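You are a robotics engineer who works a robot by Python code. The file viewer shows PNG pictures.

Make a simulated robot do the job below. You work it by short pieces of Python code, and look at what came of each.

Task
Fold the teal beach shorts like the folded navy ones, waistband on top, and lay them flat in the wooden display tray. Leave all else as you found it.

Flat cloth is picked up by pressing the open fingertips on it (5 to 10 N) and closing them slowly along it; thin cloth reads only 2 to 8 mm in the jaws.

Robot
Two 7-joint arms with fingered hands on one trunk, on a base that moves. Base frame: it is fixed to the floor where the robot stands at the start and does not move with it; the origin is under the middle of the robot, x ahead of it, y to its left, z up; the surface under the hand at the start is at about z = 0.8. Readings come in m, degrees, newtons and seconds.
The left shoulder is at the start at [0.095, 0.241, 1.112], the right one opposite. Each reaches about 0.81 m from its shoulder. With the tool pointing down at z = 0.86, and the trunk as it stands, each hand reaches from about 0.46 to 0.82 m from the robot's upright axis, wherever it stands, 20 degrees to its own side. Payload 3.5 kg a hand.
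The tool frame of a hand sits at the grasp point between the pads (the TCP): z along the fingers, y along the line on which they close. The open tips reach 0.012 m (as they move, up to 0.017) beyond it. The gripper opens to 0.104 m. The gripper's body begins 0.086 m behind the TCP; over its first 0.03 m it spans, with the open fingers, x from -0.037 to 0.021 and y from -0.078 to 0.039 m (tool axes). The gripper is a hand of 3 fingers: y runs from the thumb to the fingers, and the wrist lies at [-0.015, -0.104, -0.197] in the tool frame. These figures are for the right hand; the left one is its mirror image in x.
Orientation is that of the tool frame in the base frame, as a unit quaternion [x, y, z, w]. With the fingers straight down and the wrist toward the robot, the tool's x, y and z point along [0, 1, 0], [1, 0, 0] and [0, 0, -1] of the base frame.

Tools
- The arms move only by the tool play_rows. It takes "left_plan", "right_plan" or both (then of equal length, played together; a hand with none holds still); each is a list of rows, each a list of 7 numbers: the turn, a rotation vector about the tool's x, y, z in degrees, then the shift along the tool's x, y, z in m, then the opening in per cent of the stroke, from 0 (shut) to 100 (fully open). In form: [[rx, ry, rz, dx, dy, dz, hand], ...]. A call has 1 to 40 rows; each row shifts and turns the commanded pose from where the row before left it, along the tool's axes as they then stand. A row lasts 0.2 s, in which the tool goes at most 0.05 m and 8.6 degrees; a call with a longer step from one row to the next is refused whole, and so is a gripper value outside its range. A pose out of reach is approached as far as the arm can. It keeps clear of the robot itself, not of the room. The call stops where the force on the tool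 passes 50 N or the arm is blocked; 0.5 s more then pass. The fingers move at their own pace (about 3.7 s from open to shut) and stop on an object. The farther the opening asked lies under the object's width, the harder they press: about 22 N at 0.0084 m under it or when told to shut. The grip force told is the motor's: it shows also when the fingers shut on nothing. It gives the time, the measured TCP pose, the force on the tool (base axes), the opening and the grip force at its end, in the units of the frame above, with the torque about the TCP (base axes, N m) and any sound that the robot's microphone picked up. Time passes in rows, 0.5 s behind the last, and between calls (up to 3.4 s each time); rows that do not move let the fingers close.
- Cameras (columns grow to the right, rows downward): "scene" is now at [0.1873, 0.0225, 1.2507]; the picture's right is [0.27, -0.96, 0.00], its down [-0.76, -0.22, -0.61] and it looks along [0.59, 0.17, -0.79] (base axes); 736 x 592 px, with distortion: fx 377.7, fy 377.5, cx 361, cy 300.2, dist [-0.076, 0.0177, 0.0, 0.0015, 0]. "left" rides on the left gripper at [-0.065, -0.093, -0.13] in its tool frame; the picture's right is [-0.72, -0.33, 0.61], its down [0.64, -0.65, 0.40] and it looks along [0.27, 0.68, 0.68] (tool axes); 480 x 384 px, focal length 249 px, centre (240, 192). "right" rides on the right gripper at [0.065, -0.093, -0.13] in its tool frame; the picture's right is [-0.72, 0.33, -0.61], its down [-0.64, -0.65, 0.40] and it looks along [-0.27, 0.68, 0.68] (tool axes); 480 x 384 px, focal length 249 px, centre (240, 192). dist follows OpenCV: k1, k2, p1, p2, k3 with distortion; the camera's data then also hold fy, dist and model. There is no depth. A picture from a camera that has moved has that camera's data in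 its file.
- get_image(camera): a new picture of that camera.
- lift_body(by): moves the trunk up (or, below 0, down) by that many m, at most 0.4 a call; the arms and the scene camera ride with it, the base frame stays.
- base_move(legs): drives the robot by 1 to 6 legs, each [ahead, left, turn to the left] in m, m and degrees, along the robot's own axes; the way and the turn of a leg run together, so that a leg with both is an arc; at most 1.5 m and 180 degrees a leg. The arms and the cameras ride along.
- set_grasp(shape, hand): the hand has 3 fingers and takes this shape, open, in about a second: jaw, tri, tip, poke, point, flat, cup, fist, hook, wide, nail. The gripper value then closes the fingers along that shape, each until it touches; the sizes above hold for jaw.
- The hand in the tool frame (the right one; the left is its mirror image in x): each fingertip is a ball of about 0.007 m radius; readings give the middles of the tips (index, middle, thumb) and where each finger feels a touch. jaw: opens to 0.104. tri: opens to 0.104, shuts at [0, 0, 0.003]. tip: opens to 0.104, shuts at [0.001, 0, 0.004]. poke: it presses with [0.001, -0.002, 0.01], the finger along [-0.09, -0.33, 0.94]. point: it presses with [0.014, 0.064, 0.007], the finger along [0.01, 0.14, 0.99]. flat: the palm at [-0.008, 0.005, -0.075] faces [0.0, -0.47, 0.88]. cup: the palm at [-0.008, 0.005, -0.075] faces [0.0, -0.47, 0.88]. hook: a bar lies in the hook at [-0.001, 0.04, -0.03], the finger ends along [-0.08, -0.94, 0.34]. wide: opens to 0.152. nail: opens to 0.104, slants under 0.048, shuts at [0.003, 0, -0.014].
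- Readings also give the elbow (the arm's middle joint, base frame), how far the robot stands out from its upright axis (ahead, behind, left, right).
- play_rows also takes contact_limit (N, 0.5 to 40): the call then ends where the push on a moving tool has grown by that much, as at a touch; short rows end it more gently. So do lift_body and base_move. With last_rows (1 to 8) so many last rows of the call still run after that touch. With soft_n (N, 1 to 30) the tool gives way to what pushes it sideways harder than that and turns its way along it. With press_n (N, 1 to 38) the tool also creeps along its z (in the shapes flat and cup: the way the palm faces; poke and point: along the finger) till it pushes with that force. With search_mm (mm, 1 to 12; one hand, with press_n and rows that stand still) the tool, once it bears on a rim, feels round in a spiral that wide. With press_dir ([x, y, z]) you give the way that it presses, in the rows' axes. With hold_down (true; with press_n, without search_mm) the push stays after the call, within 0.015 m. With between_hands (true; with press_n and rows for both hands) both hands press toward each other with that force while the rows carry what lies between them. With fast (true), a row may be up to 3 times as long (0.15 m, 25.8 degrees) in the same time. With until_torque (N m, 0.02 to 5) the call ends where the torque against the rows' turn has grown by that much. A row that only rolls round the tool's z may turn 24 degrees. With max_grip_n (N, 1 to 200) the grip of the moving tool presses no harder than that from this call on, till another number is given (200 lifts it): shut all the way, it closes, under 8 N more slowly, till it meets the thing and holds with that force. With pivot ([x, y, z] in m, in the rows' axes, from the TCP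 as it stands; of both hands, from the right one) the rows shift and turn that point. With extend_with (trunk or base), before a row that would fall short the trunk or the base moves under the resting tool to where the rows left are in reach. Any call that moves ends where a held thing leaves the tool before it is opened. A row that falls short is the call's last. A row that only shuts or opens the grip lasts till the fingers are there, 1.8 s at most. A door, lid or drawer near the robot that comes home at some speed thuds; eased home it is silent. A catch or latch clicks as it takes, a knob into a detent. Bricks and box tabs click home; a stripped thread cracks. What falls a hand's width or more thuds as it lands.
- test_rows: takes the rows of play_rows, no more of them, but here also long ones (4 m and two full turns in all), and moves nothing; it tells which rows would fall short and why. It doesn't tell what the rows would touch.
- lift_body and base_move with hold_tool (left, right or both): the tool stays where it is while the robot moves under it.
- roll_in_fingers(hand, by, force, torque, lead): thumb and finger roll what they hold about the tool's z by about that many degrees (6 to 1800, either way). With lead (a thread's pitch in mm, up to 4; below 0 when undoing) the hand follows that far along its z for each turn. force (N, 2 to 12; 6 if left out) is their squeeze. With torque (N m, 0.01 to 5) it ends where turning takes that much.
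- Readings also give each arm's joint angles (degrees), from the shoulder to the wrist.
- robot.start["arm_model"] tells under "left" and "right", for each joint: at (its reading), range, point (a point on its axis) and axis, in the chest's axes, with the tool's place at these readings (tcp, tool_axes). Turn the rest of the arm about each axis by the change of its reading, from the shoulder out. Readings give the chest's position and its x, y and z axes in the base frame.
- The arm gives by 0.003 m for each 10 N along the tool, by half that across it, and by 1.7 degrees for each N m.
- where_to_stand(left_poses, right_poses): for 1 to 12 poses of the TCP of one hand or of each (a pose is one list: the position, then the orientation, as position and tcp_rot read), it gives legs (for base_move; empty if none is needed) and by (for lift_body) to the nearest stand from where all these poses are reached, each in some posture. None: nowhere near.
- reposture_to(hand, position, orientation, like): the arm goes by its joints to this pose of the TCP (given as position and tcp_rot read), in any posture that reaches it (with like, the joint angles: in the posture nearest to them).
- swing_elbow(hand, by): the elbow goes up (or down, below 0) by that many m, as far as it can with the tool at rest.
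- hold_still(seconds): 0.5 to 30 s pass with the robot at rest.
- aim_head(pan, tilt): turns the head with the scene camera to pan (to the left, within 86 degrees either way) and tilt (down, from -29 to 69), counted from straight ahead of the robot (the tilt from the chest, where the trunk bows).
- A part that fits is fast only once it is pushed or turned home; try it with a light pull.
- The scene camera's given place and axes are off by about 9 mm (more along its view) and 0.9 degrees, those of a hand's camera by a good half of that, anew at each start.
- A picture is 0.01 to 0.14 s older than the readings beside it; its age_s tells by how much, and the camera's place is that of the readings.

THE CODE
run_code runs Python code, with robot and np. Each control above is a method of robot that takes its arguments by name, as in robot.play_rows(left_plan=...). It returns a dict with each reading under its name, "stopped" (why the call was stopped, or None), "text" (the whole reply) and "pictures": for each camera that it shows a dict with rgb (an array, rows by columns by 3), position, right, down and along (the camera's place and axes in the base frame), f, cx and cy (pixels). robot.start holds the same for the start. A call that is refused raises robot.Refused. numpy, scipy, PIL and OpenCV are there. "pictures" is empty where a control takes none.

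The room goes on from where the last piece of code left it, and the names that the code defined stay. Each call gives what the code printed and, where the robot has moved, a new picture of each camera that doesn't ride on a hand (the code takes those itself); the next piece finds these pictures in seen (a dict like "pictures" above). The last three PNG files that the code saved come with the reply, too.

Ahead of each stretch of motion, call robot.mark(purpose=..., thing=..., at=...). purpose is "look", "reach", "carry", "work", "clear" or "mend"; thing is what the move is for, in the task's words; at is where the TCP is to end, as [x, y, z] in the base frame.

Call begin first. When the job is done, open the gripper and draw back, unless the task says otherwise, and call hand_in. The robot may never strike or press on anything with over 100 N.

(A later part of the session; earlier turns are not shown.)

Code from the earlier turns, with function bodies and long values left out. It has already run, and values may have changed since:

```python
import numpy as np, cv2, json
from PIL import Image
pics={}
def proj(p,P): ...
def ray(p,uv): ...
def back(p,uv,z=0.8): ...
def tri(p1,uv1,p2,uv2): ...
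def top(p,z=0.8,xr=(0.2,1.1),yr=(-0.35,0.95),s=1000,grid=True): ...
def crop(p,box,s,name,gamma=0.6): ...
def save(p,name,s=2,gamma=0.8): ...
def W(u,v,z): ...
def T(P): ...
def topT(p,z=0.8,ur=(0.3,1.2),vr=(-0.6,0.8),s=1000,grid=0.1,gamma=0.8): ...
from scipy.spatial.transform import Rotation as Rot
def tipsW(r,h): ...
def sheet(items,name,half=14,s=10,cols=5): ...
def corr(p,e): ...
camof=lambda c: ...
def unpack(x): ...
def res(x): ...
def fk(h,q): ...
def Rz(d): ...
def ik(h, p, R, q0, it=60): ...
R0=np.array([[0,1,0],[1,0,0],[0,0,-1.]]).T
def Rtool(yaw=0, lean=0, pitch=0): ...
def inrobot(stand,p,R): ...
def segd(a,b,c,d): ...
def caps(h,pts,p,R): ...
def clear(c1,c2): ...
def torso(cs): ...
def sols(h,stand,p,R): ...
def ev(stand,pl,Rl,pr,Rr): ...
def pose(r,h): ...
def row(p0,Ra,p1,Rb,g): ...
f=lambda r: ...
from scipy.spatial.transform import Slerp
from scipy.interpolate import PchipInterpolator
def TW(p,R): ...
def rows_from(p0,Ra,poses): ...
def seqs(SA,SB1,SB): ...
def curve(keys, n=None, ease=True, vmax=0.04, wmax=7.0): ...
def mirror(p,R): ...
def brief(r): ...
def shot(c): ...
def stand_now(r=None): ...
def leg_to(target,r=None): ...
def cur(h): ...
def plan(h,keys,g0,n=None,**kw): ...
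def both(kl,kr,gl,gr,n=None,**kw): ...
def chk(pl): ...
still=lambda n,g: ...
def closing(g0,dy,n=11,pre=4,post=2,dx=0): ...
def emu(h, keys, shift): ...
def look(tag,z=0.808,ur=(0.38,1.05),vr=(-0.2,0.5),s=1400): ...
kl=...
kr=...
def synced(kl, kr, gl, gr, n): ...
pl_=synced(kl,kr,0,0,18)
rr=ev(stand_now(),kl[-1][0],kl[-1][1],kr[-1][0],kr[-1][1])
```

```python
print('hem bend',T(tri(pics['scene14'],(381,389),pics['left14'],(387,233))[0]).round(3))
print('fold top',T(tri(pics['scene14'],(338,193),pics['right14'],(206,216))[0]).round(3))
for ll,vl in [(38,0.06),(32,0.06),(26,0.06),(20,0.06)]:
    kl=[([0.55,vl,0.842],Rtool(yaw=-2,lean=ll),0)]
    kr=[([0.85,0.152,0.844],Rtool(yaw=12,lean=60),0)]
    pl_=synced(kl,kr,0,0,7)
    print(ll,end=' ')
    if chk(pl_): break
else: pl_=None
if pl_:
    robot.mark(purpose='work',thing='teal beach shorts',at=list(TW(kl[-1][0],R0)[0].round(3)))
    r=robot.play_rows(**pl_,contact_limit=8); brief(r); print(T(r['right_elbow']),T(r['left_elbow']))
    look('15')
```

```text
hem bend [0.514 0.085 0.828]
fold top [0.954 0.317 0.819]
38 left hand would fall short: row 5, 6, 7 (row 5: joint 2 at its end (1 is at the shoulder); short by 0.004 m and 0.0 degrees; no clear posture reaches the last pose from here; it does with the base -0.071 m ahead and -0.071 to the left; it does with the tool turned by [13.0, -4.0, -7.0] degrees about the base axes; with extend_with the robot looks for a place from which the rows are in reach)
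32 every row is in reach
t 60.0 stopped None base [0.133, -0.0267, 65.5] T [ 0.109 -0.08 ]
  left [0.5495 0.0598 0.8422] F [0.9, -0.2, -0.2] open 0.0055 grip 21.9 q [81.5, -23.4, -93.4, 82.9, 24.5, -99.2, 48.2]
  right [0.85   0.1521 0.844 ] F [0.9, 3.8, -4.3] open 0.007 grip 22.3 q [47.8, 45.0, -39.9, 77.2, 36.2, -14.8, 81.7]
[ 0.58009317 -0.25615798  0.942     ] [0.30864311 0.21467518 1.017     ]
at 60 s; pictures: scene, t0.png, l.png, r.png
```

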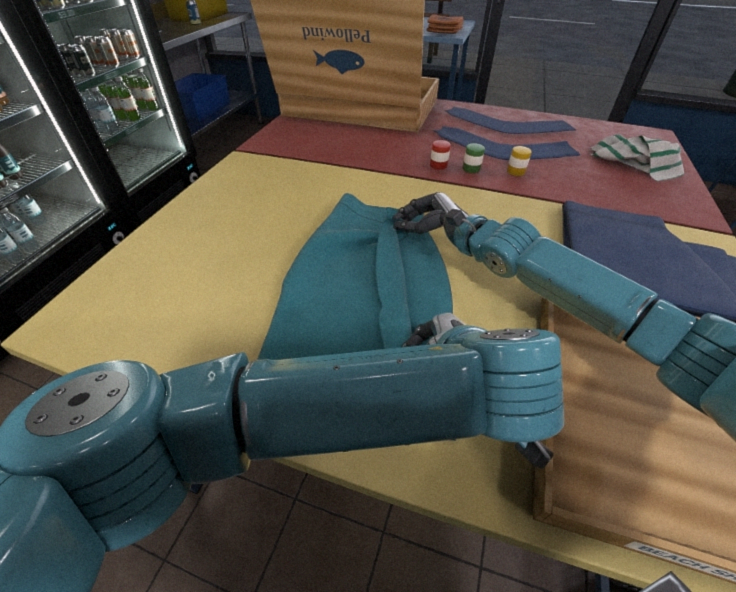

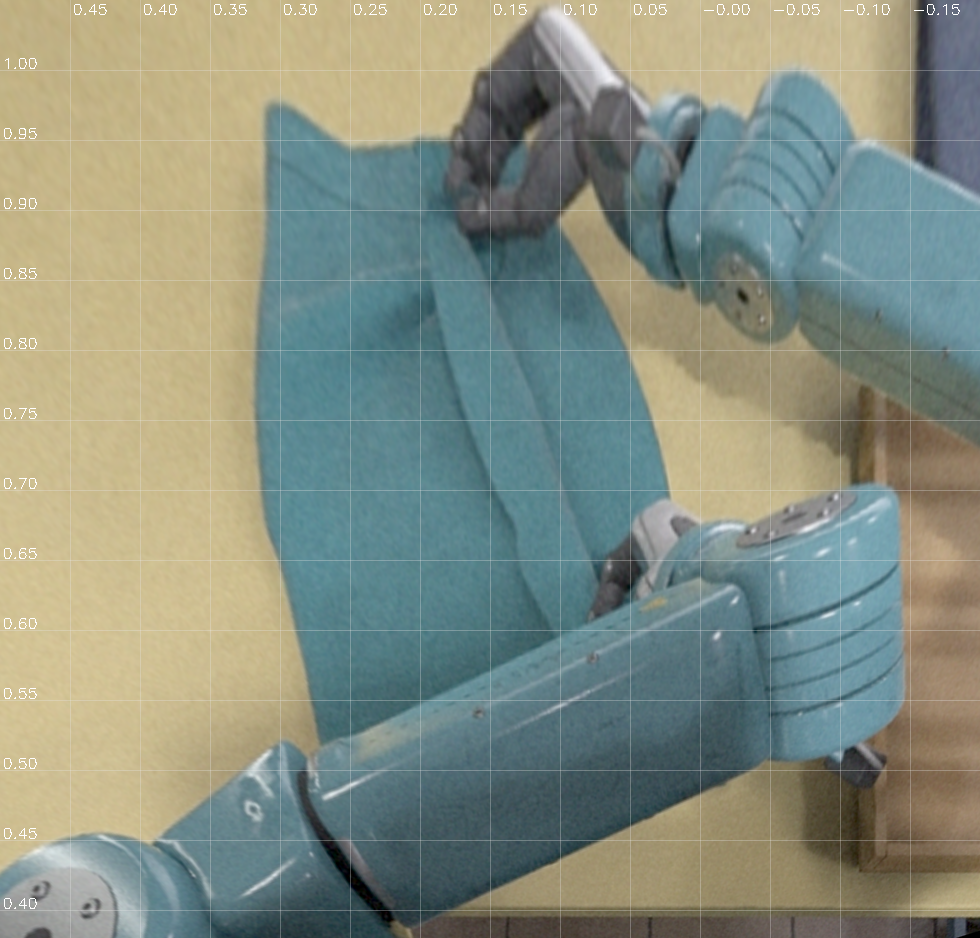

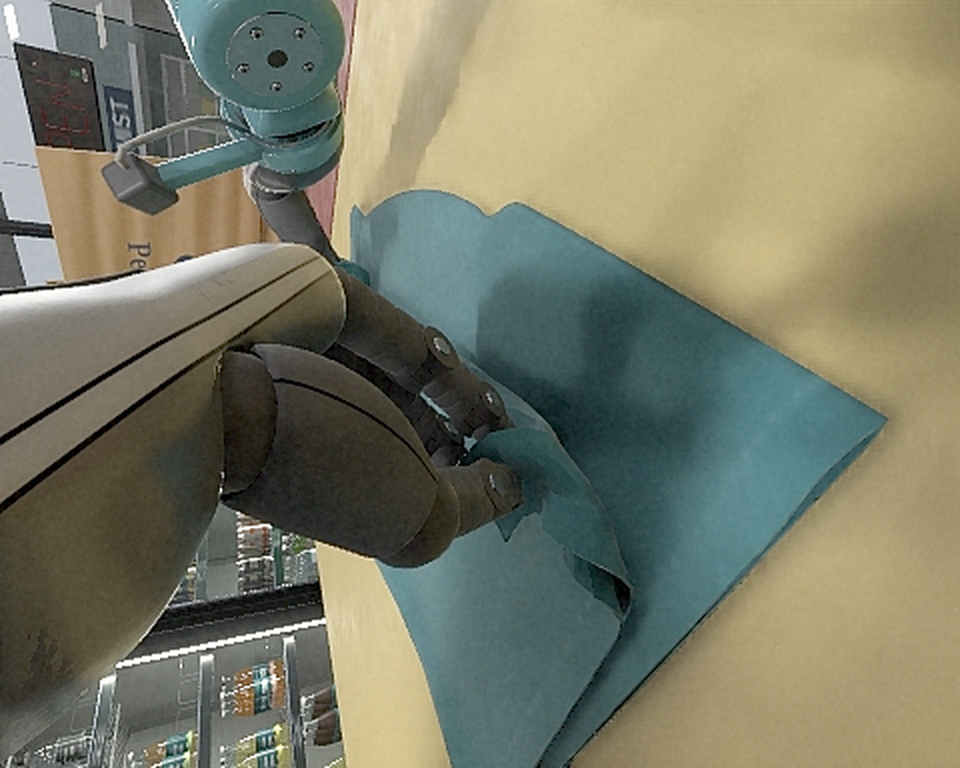

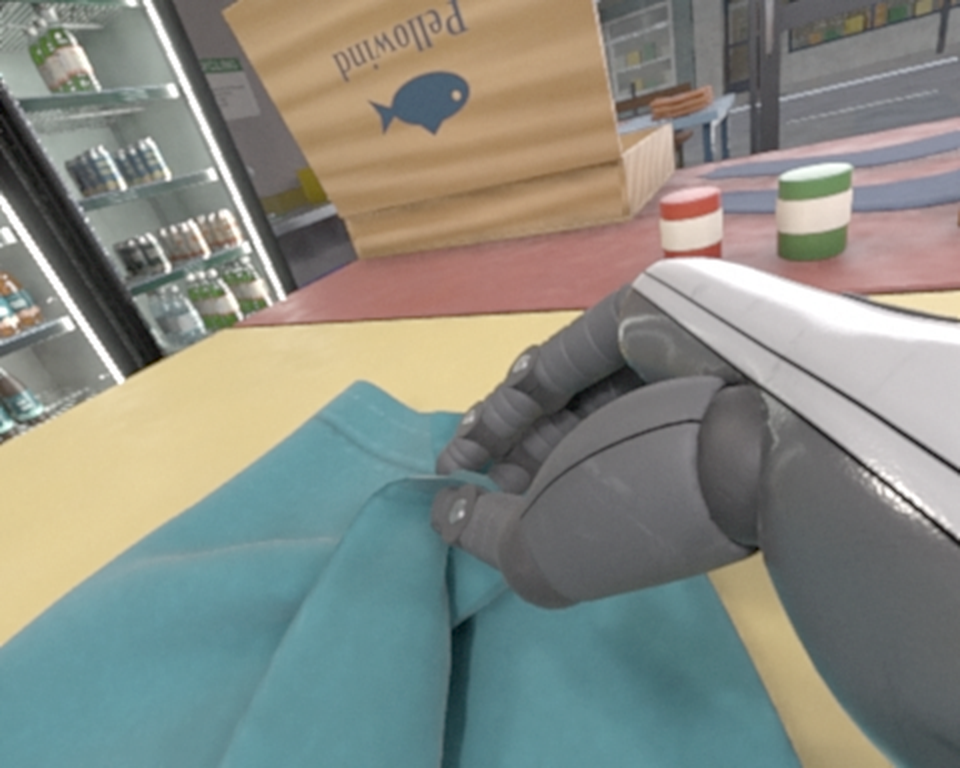

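```python
kl=[([0.547,0.06,0.846],Rtool(yaw=-2,lean=31),40),([0.543,0.065,0.89],Rtool(yaw=-2,lean=27),55),([0.56,0.13,0.95],Rtool(yaw=-2,lean=15),62),([0.63,0.28,0.95],Rtool(yaw=-2),70)]
kr=[([0.856,0.147,0.846],Rtool(yaw=12,lean=60),40),([0.858,0.10,0.875],Rtool(yaw=12,lean=56),55),([0.83,0.055,0.925],Rtool(yaw=10,lean=35),62),([0.76,0.05,0.95],Rtool(yaw=6,lean=8),70)]
a=synced(kl,kr,0,0,15)
# fingers open first, in place, with a small outward drift
pre=[8,16,24,32,38]
lp=[[0,0,0,0,0,0,g] for g in pre]+a['left_plan']; rp=[[0,0,0,0,0,0,g] for g in pre]+a['right_plan']
for rows in (lp,rp):
    for x in rows[5:]: x[6]=max(x[6],42)
pl_=dict(left_plan=lp,right_plan=rp)
if chk(pl_):
    robot.mark(purpose='clear',thing='teal beach shorts',at=list(TW(kl[-1][0],R0)[0].round(3)))
    r=robot.play_rows(**pl_); brief(r)
    look('16')
```

```text
every row is in reach
t 66.3 stopped None base [0.133, -0.0267, 65.5] T [ 0.109 -0.08 ]
  left [0.6301 0.2797 0.9502] F [-0.3, -0.1, -0.3] open 0.0722 grip 0.1 q [98.0, 5.2, -75.9, 65.9, 69.3, -65.1, 18.2]
  right [0.7599 0.0492 0.9501] F [0.8, 0.3, -0.2] open 0.0737 grip 0.0 q [76.9, 55.6, -52.2, 110.6, 45.3, -95.7, 77.4]
at 66 s; pictures: scene, t0.png, l.png, r.png
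```

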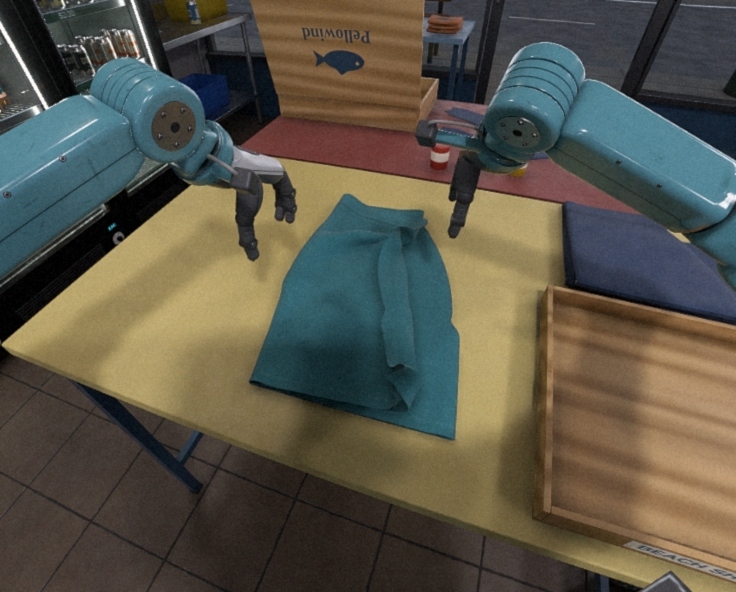

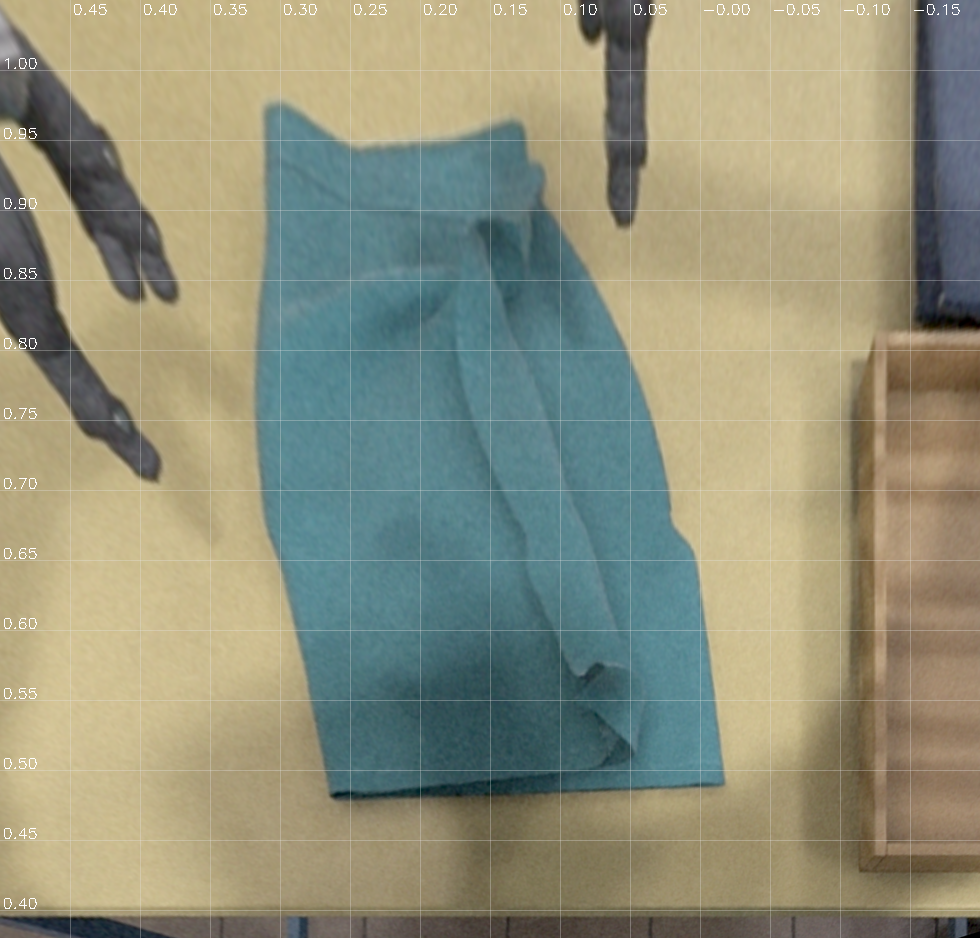

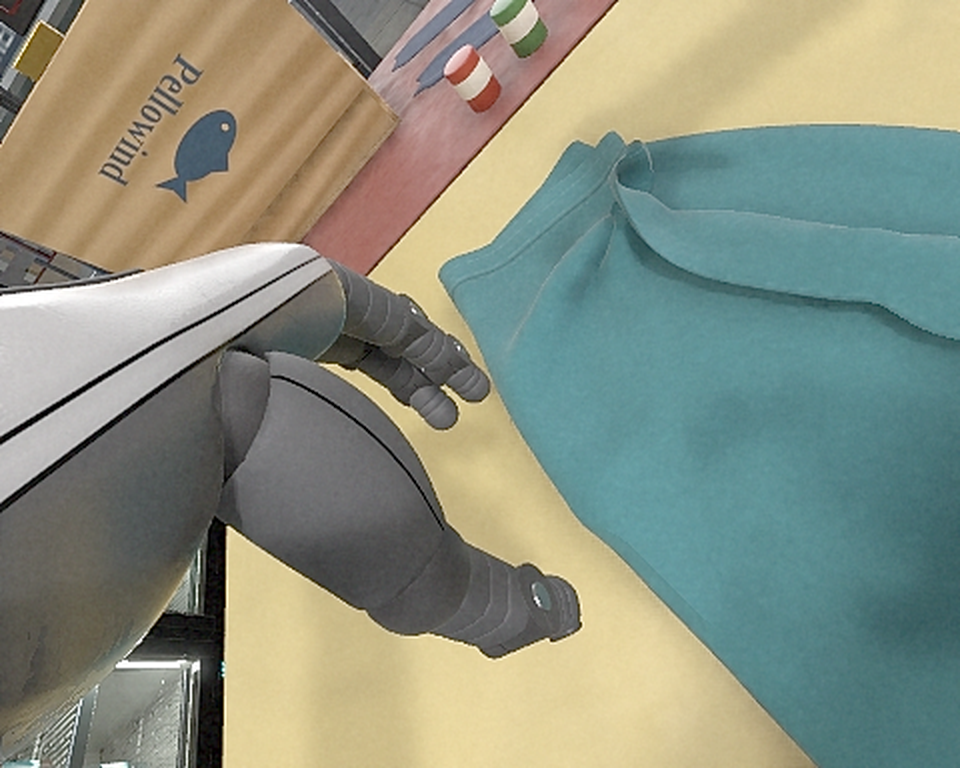

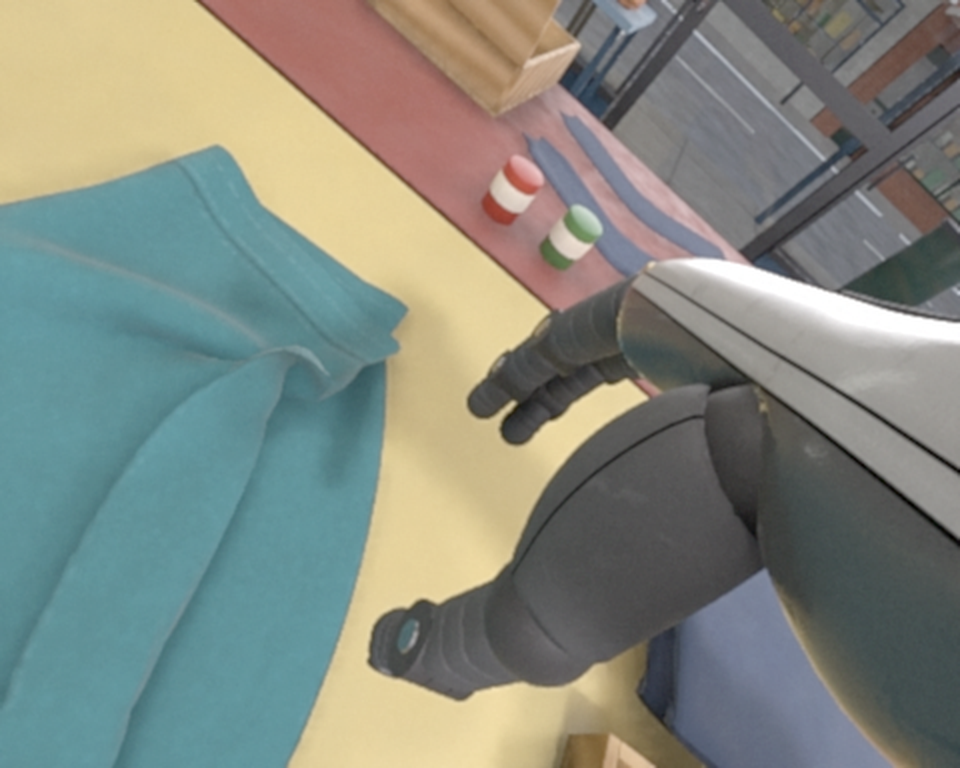

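```python
crop(pics['scene16'],(330,185,480,445),5,'a.png',0.55)
crop(pics['left16'],(270,50,480,200),6,'b.png',0.7)
ims=[]
for z in (0.812,0.822,0.832):
    g=[topT(pics[c+'16'],z=z,ur=(0.46,1.0),vr=(-0.03,0.25),s=1700,grid=0,gamma=0.7).astype(float).mean(2) for c in('scene','left','right')]
    g=[cv2.GaussianBlur(x,(0,0),1.5)-cv2.GaussianBlur(x,(0,0),8) for x in g]
    ims.append(np.clip(128+np.stack(g,-1)*12,0,255).astype(np.uint8))
Image.fromarray(np.hstack(ims)).save('c.png')
```

```text
at 66 s; pictures: a.png, b.png, c.png
```

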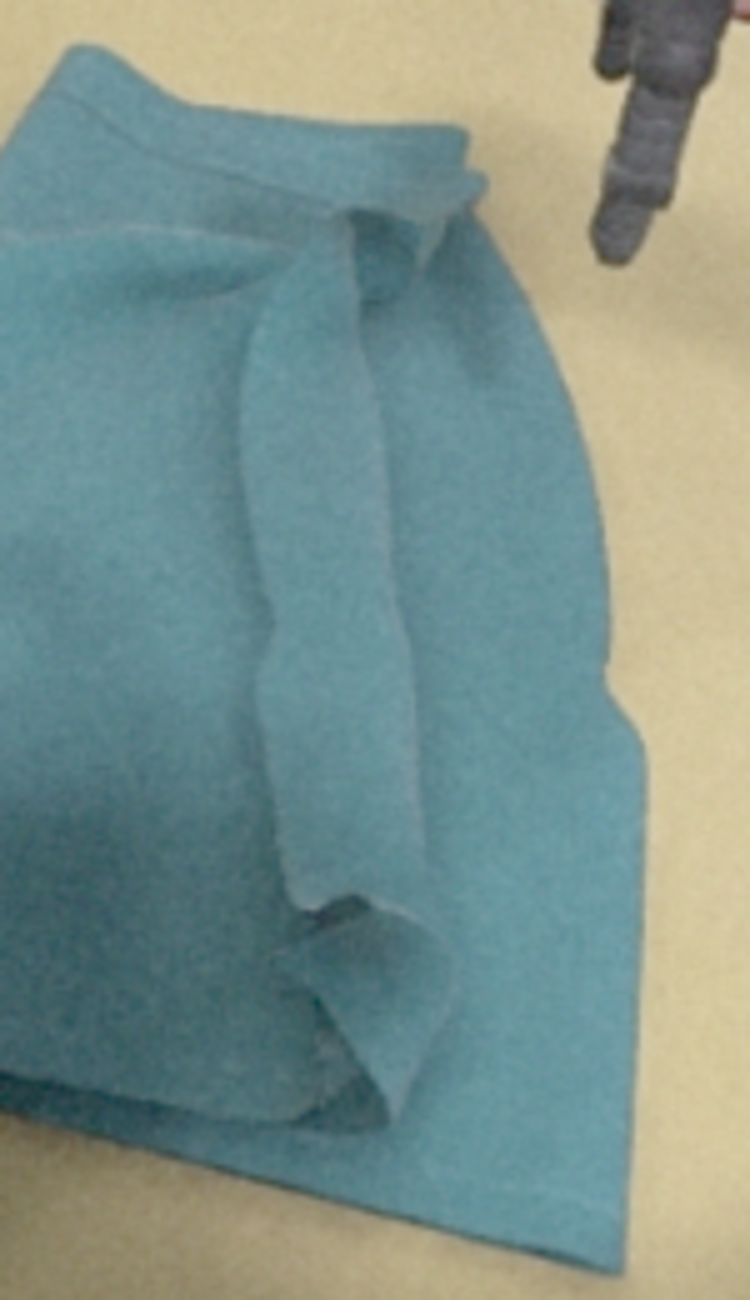

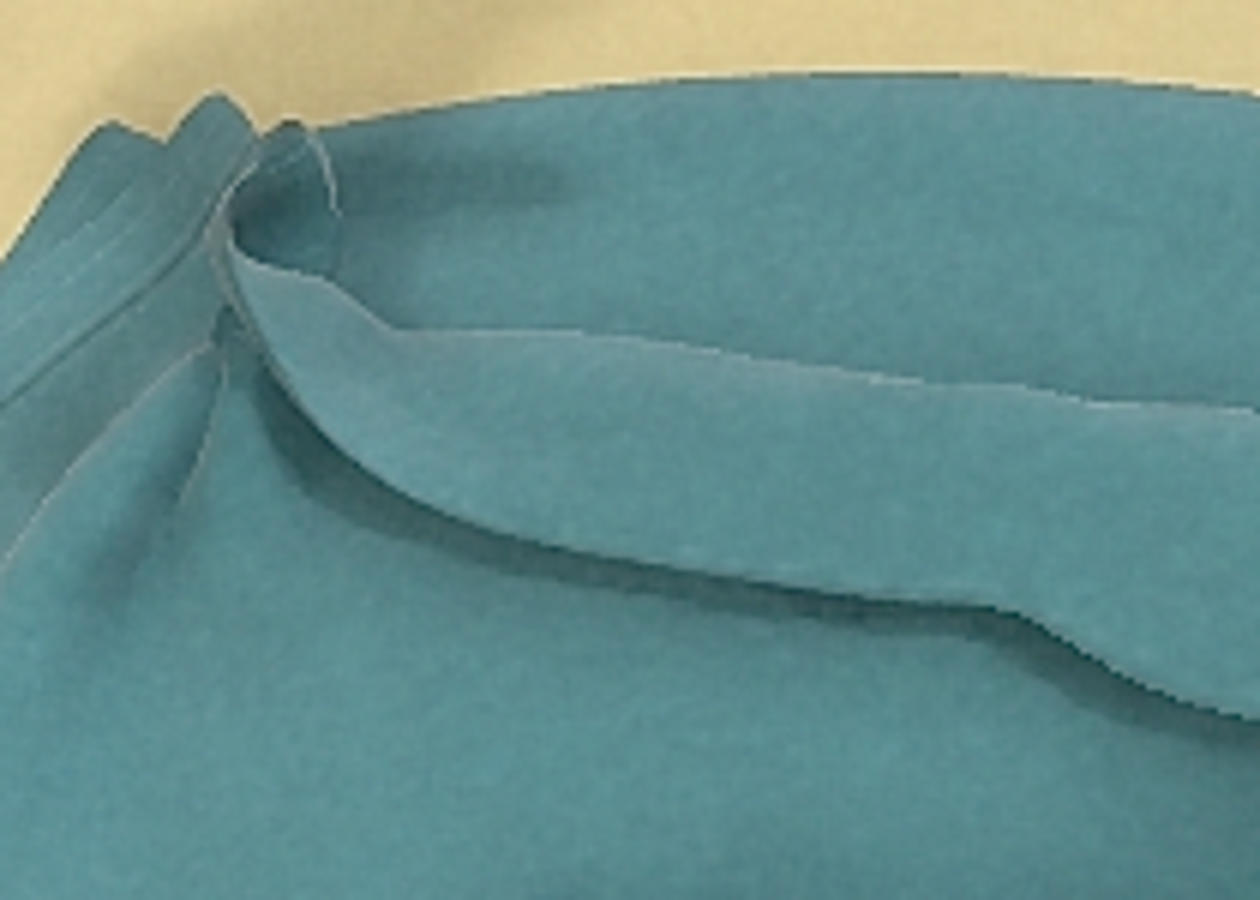

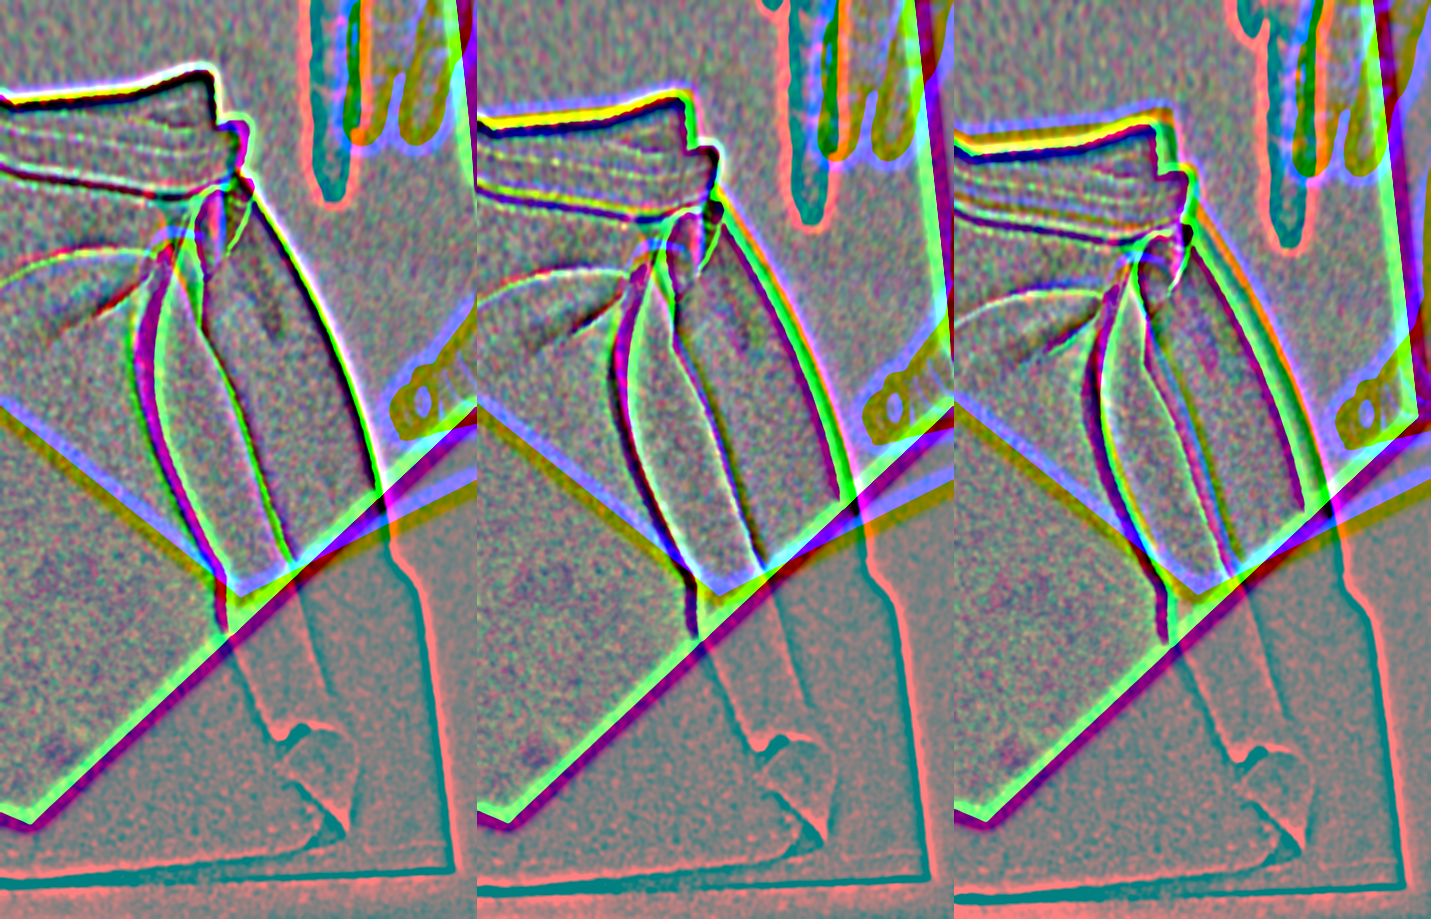

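```python
RL=Rtool(yaw=14,lean=-20,pitch=2); RR=Rtool(yaw=22,pitch=1)
kl=[([0.60,0.19,0.875],RL,78),([0.59,0.143,0.8235],RL,78)]
kr=[([0.765,0.17,0.895],RR,68),([0.765,0.203,0.8225],RR,68)]
s=stand_now()
print(f(ev(s,kl[-1][0],RL,kr[-1][0],RR)),f(ev(s,[0.585,-0.01,0.823],RL,[0.785,0.035,0.822],RR)))
a=synced(kl,kr,70,70,9)
kl2=kl+[([0.588,0.06,0.8228],RL,78),([0.585,-0.012,0.8228],RL,78),([0.585,-0.02,0.86],RL,78)]
kr2=kr+[([0.775,0.115,0.8218],RR,68),([0.785,0.03,0.8218],RR,68),([0.785,0.015,0.86],RR,68)]
chk(a); chk(synced(kl2,kr2,70,70,30))
```

```text
0.041 0.052
every row is in reach
every row is in reach
at 66 s; pictures: scene
```

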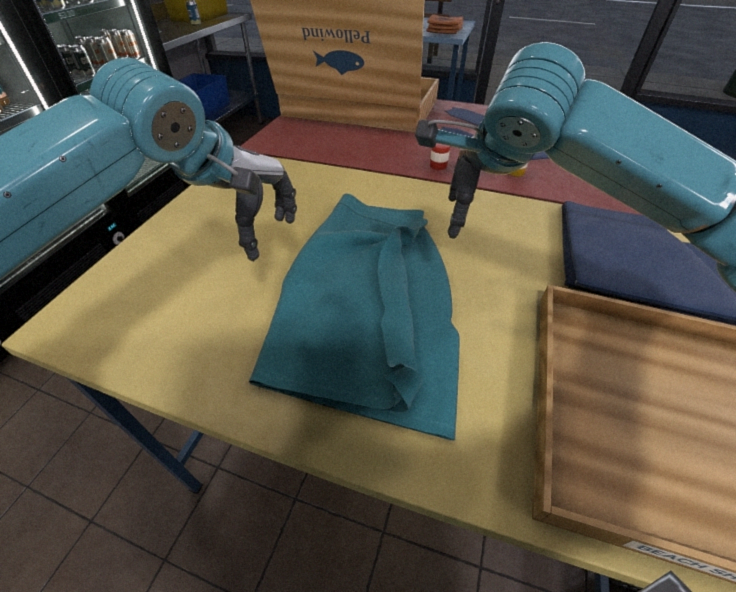

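```python
robot.mark(purpose='mend',thing='teal beach shorts',at=list(TW([0.585,-0.012,0.823],R0)[0].round(3)))
kl=[([0.595,0.20,0.875],RL,78),([0.59,0.143,0.8235],RL,78)]
kr=[([0.775,0.15,0.92],RR,68),([0.768,0.203,0.8225],RR,68)]
a=synced(kl,kr,70,70,10)
assert chk(a)
r=robot.play_rows(**a); brief(r)
print(T(tipsW(r,'left')).round(4),T(tipsW(r,'right')).round(4))
look('17')
```

```text
every row is in reach
t 68.8 stopped None base [0.133, -0.0267, 65.5] T [ 0.109 -0.08 ]
  left [0.59   0.1422 0.8239] F [-1.0, 0.8, 0.9] open 0.082 grip 0.1 q [80.7, 5.2, -82.9, 85.3, 49.6, -58.8, 64.1]
  right [0.768  0.2037 0.8221] F [0.2, -0.2, 0.7] open 0.0732 grip 0.1 q [77.7, 27.4, -66.9, 74.4, 33.0, -76.1, 62.4]
[[0.6369 0.1469 0.8189]
 [0.634  0.1627 0.8134]
 [0.543  0.1289 0.8238]] [[0.8052 0.2255 0.8186]
 [0.8112 0.2101 0.8188]
 [0.7289 0.1881 0.8188]]
at 69 s; pictures: scene, t0.png, l.png, r.png
```

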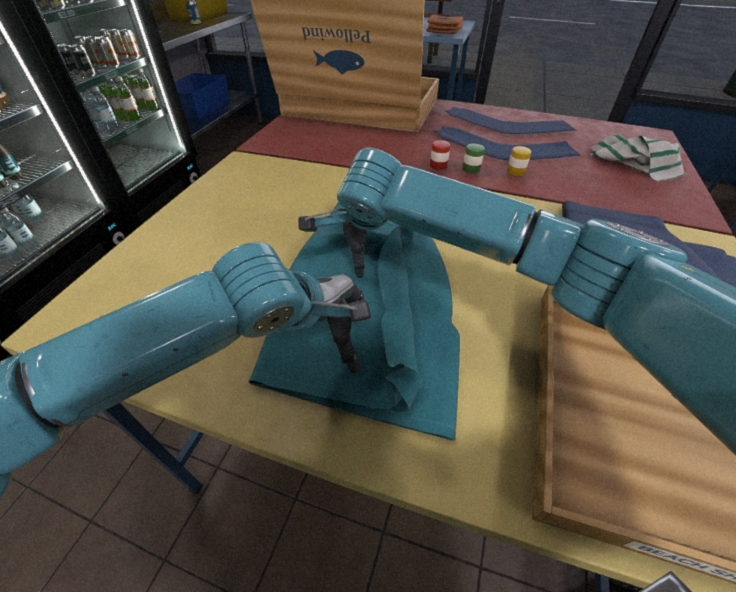

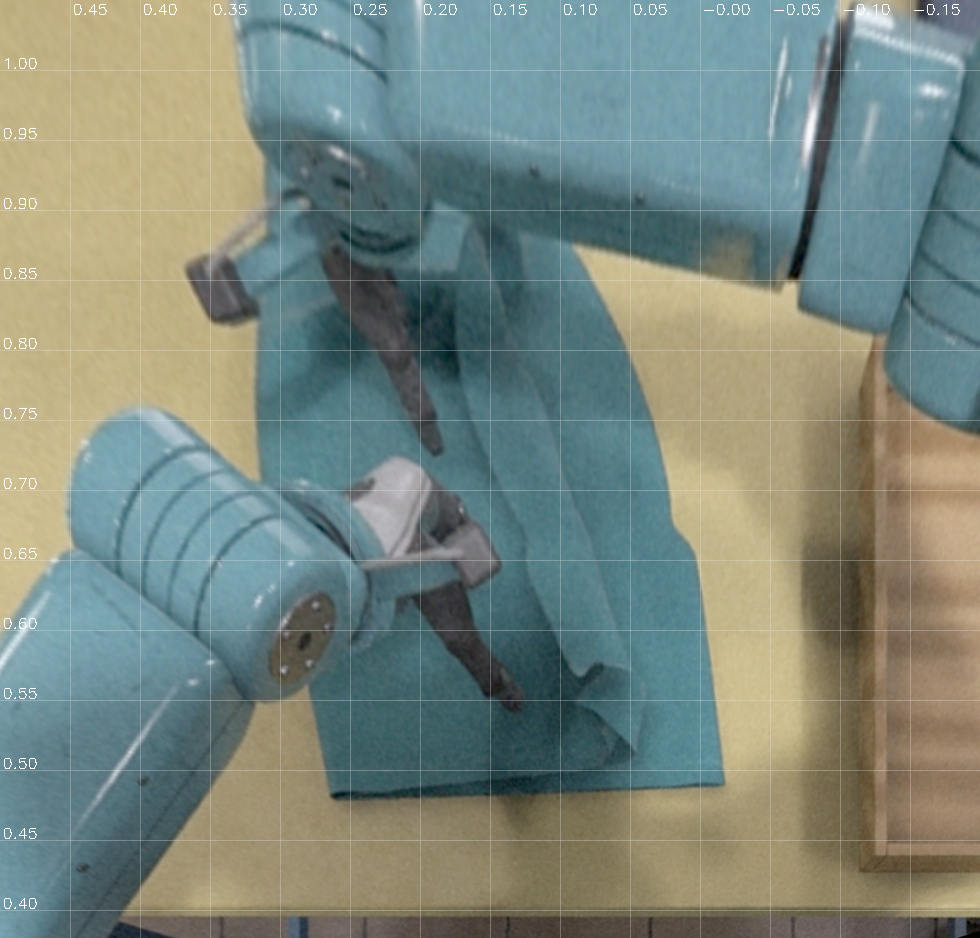

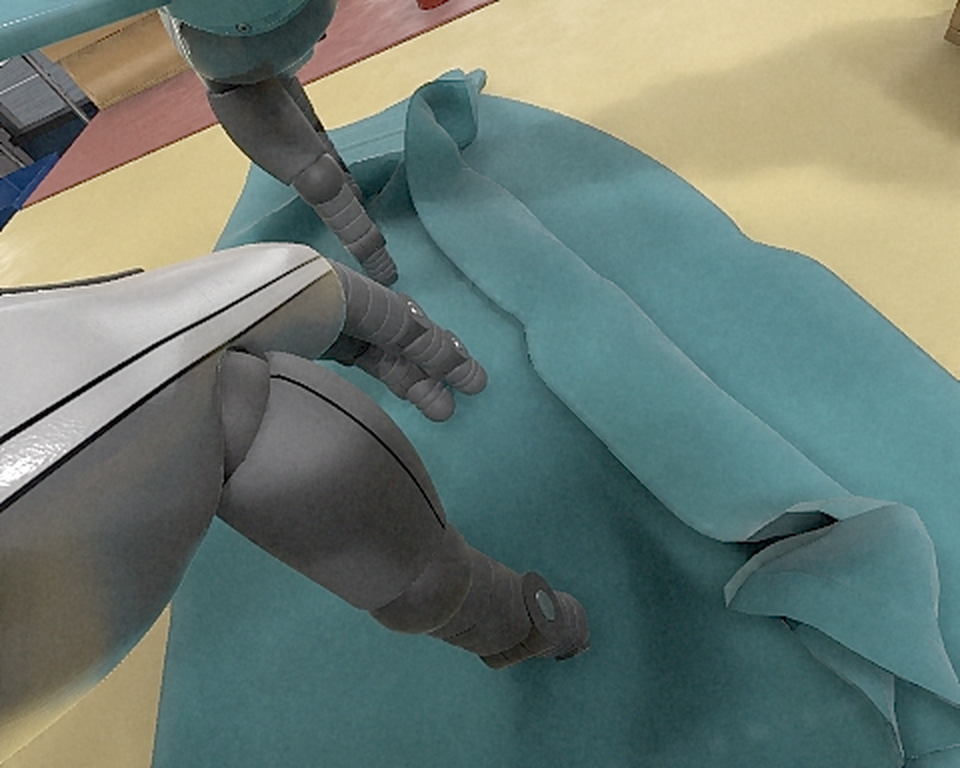

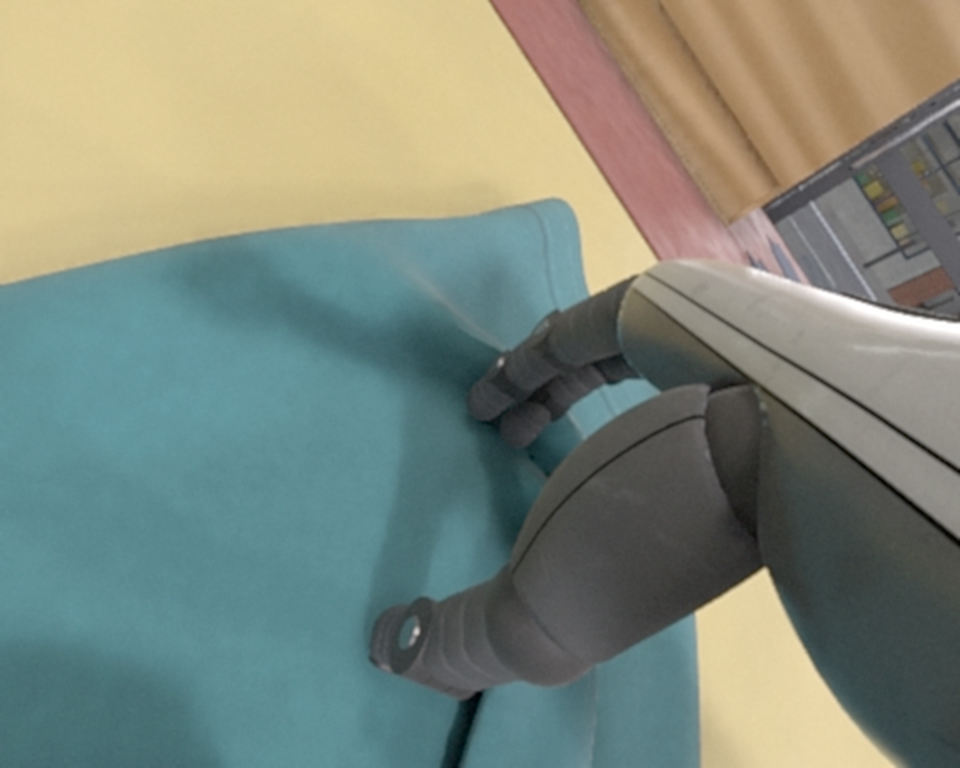

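```python
RL=Rtool(yaw=14,lean=-18,pitch=7)
kl=[([0.59,0.128,0.8245],RL,78),([0.588,0.055,0.8245],RL,78)]
kr=[([0.769,0.19,0.8222],RR,68),([0.776,0.11,0.8218],RR,68)]
a=synced(kl,kr,78,68,10)
assert chk(a)
r=robot.play_rows(**a); brief(r)
print(T(tipsW(r,'left')).round(4),T(tipsW(r,'right')).round(4))
look('18')
```

```text
every row is in reach
t 71.1 stopped None base [0.133, -0.0267, 65.5] T [ 0.109 -0.08 ]
  left [0.5879 0.0548 0.8249] F [-0.5, 0.8, 1.1] open 0.082 grip 0.1 q [77.5, -4.3, -86.2, 89.4, 33.7, -65.1, 78.9]
  right [0.7754 0.1095 0.8223] F [-0.3, 1.1, 0.6] open 0.0587 grip 0.6 q [71.2, 44.9, -63.5, 93.6, 34.7, -76.8, 63.8]
[[0.6366 0.0609 0.8251]
 [0.6322 0.0766 0.8188]
 [0.5409 0.042  0.8199]] [[0.808  0.1282 0.8192]
 [0.8133 0.1125 0.8187]
 [0.7417 0.0964 0.8178]]
at 71 s; pictures: scene, t0.png, l.png, r.png
```

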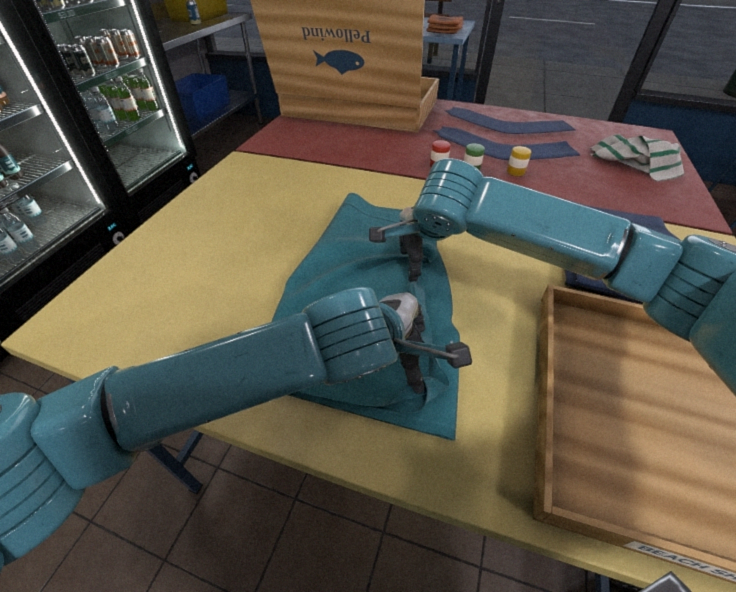

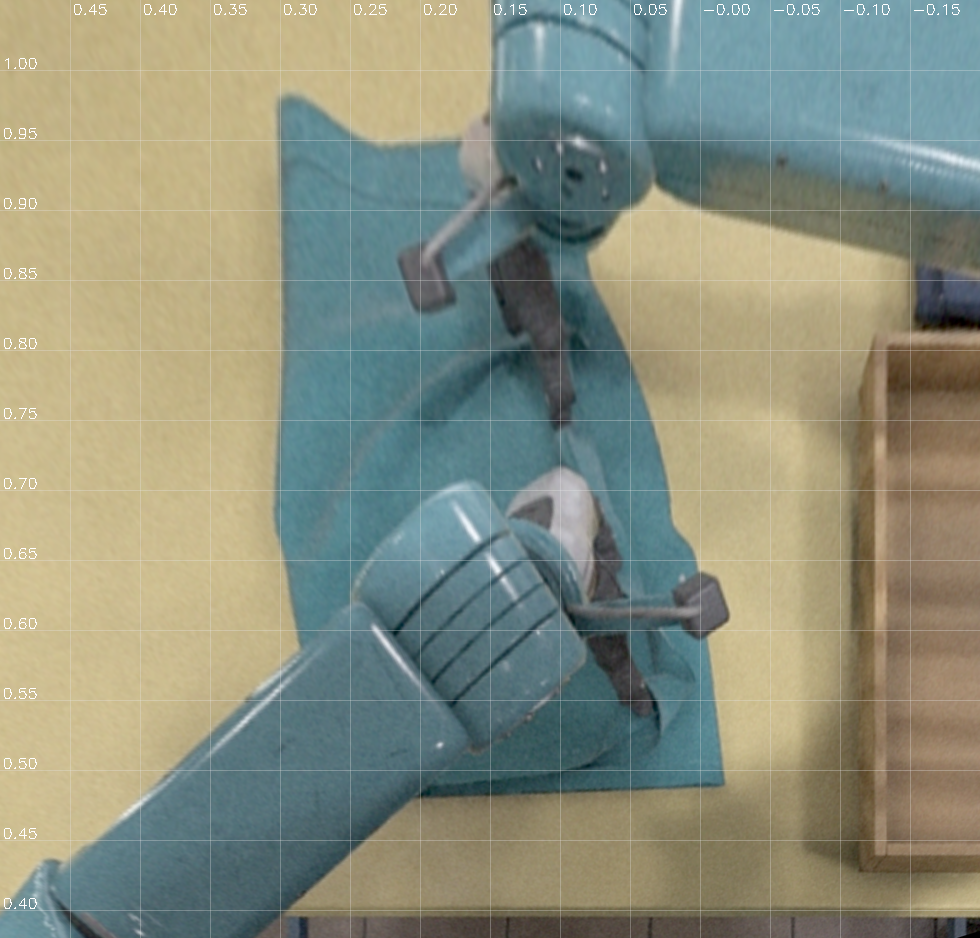

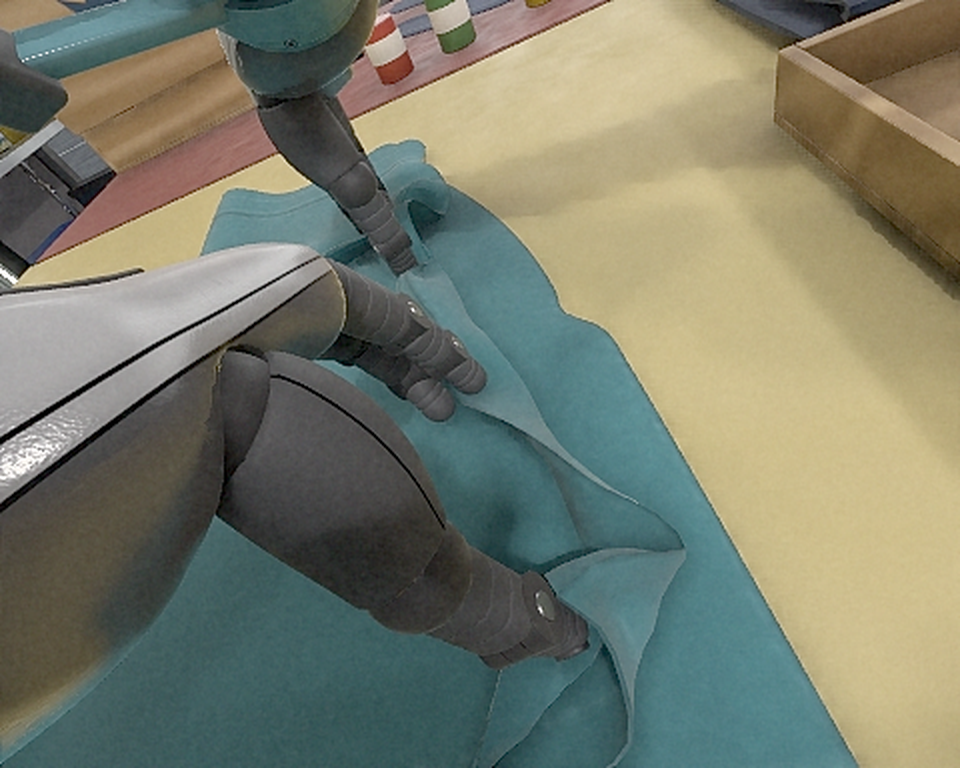

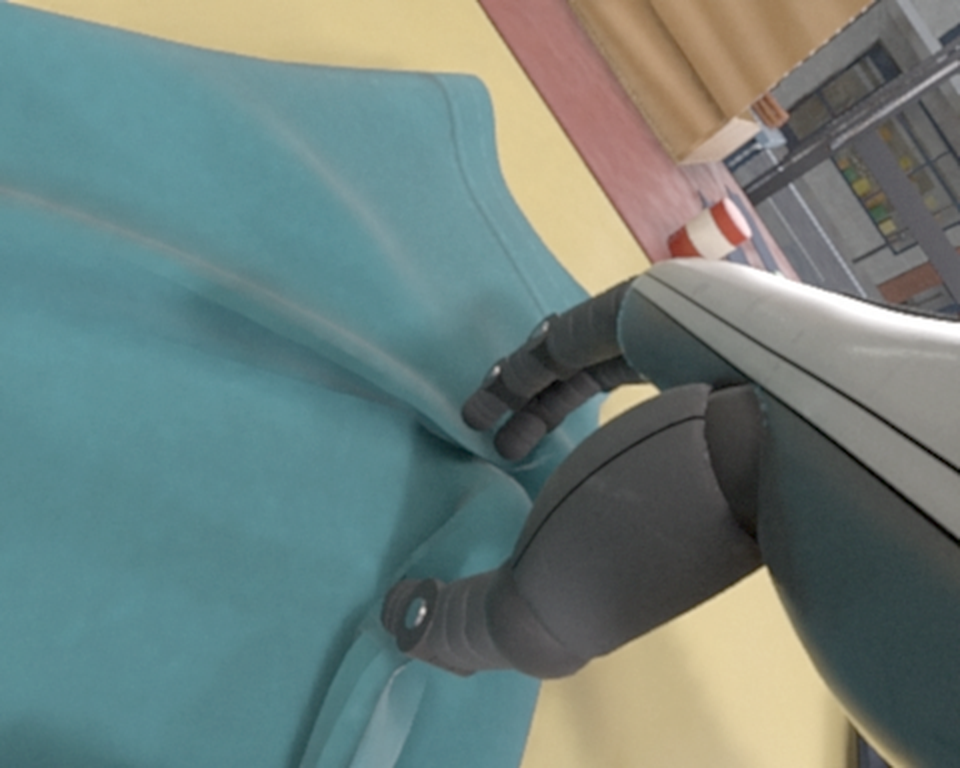

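```python
print(r['text'])
crop(pics['left18'],(150,55,370,384),4,'a.png',0.7)
crop(pics['right18'],(110,170,330,384),5,'b.png',0.8)
crop(pics['scene18'],(330,200,480,445),5,'c.png',0.55)
```

```text
time_s: 71.1
left_position: [0.5097, 0.2981, 0.8249]
left_tcp_rot: [0.416, 0.894, -0.054, 0.158]
left_contact_force: [-0.5, 0.8, 1.1]
left_moment: [-0.12, 0.08, -0.11]
left_opening: 0.082
left_grasp_force: 0.1
left_shape: jaw
left_fingertips: [[-0.0061, 0.0485, 0.0037], [0.0113, 0.0482, 0.0043], [0.0013, -0.0489, 0.003]]
left_joint angles: [77.5, -4.3, -86.2, 89.4, 33.7, -65.1, 78.9]
left_elbow: [0.114, 0.387, 0.99]
right_position: [0.6565, 0.4269, 0.8223]
right_tcp_rot: [0.368, 0.93, 0.009, 0.007]
right_contact_force: [-0.3, 1.1, 0.6]
right_moment: [-0.05, 0.04, 0.02]
right_opening: 0.0587
right_grasp_force: 0.6
right_shape: jaw
right_fingertips: [[0.0053, 0.0371, 0.0039], [-0.0112, 0.0362, 0.0045], [0.0004, -0.0362, 0.0037]]
right_joint angles: [71.2, 44.9, -63.5, 93.6, 34.7, -76.8, 63.8]
right_elbow: [0.652, 0.065, 1.005]
left joints allow a turn about the tool's z of: [40.0, -50.0]
right joints allow a turn about the tool's z of: [100.0, -110.0]
trunk travel left (down, up): [-0.211, 0.543]
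robot x, y, heading: [0.133, -0.0267, 65.5]
stands out: [0.69, 0.24, 0.3, 0.51]
chest position: [0.1631, 0.043, 1.117]
chest axes: [[0.4095, 0.8879, -0.2096], [-0.9081, 0.4189, 0.0], [0.0878, 0.1903, 0.9778]]
head pan, tilt: [-22.0, 46.0]
at 71 s; pictures: a.png, b.png, c.png
```

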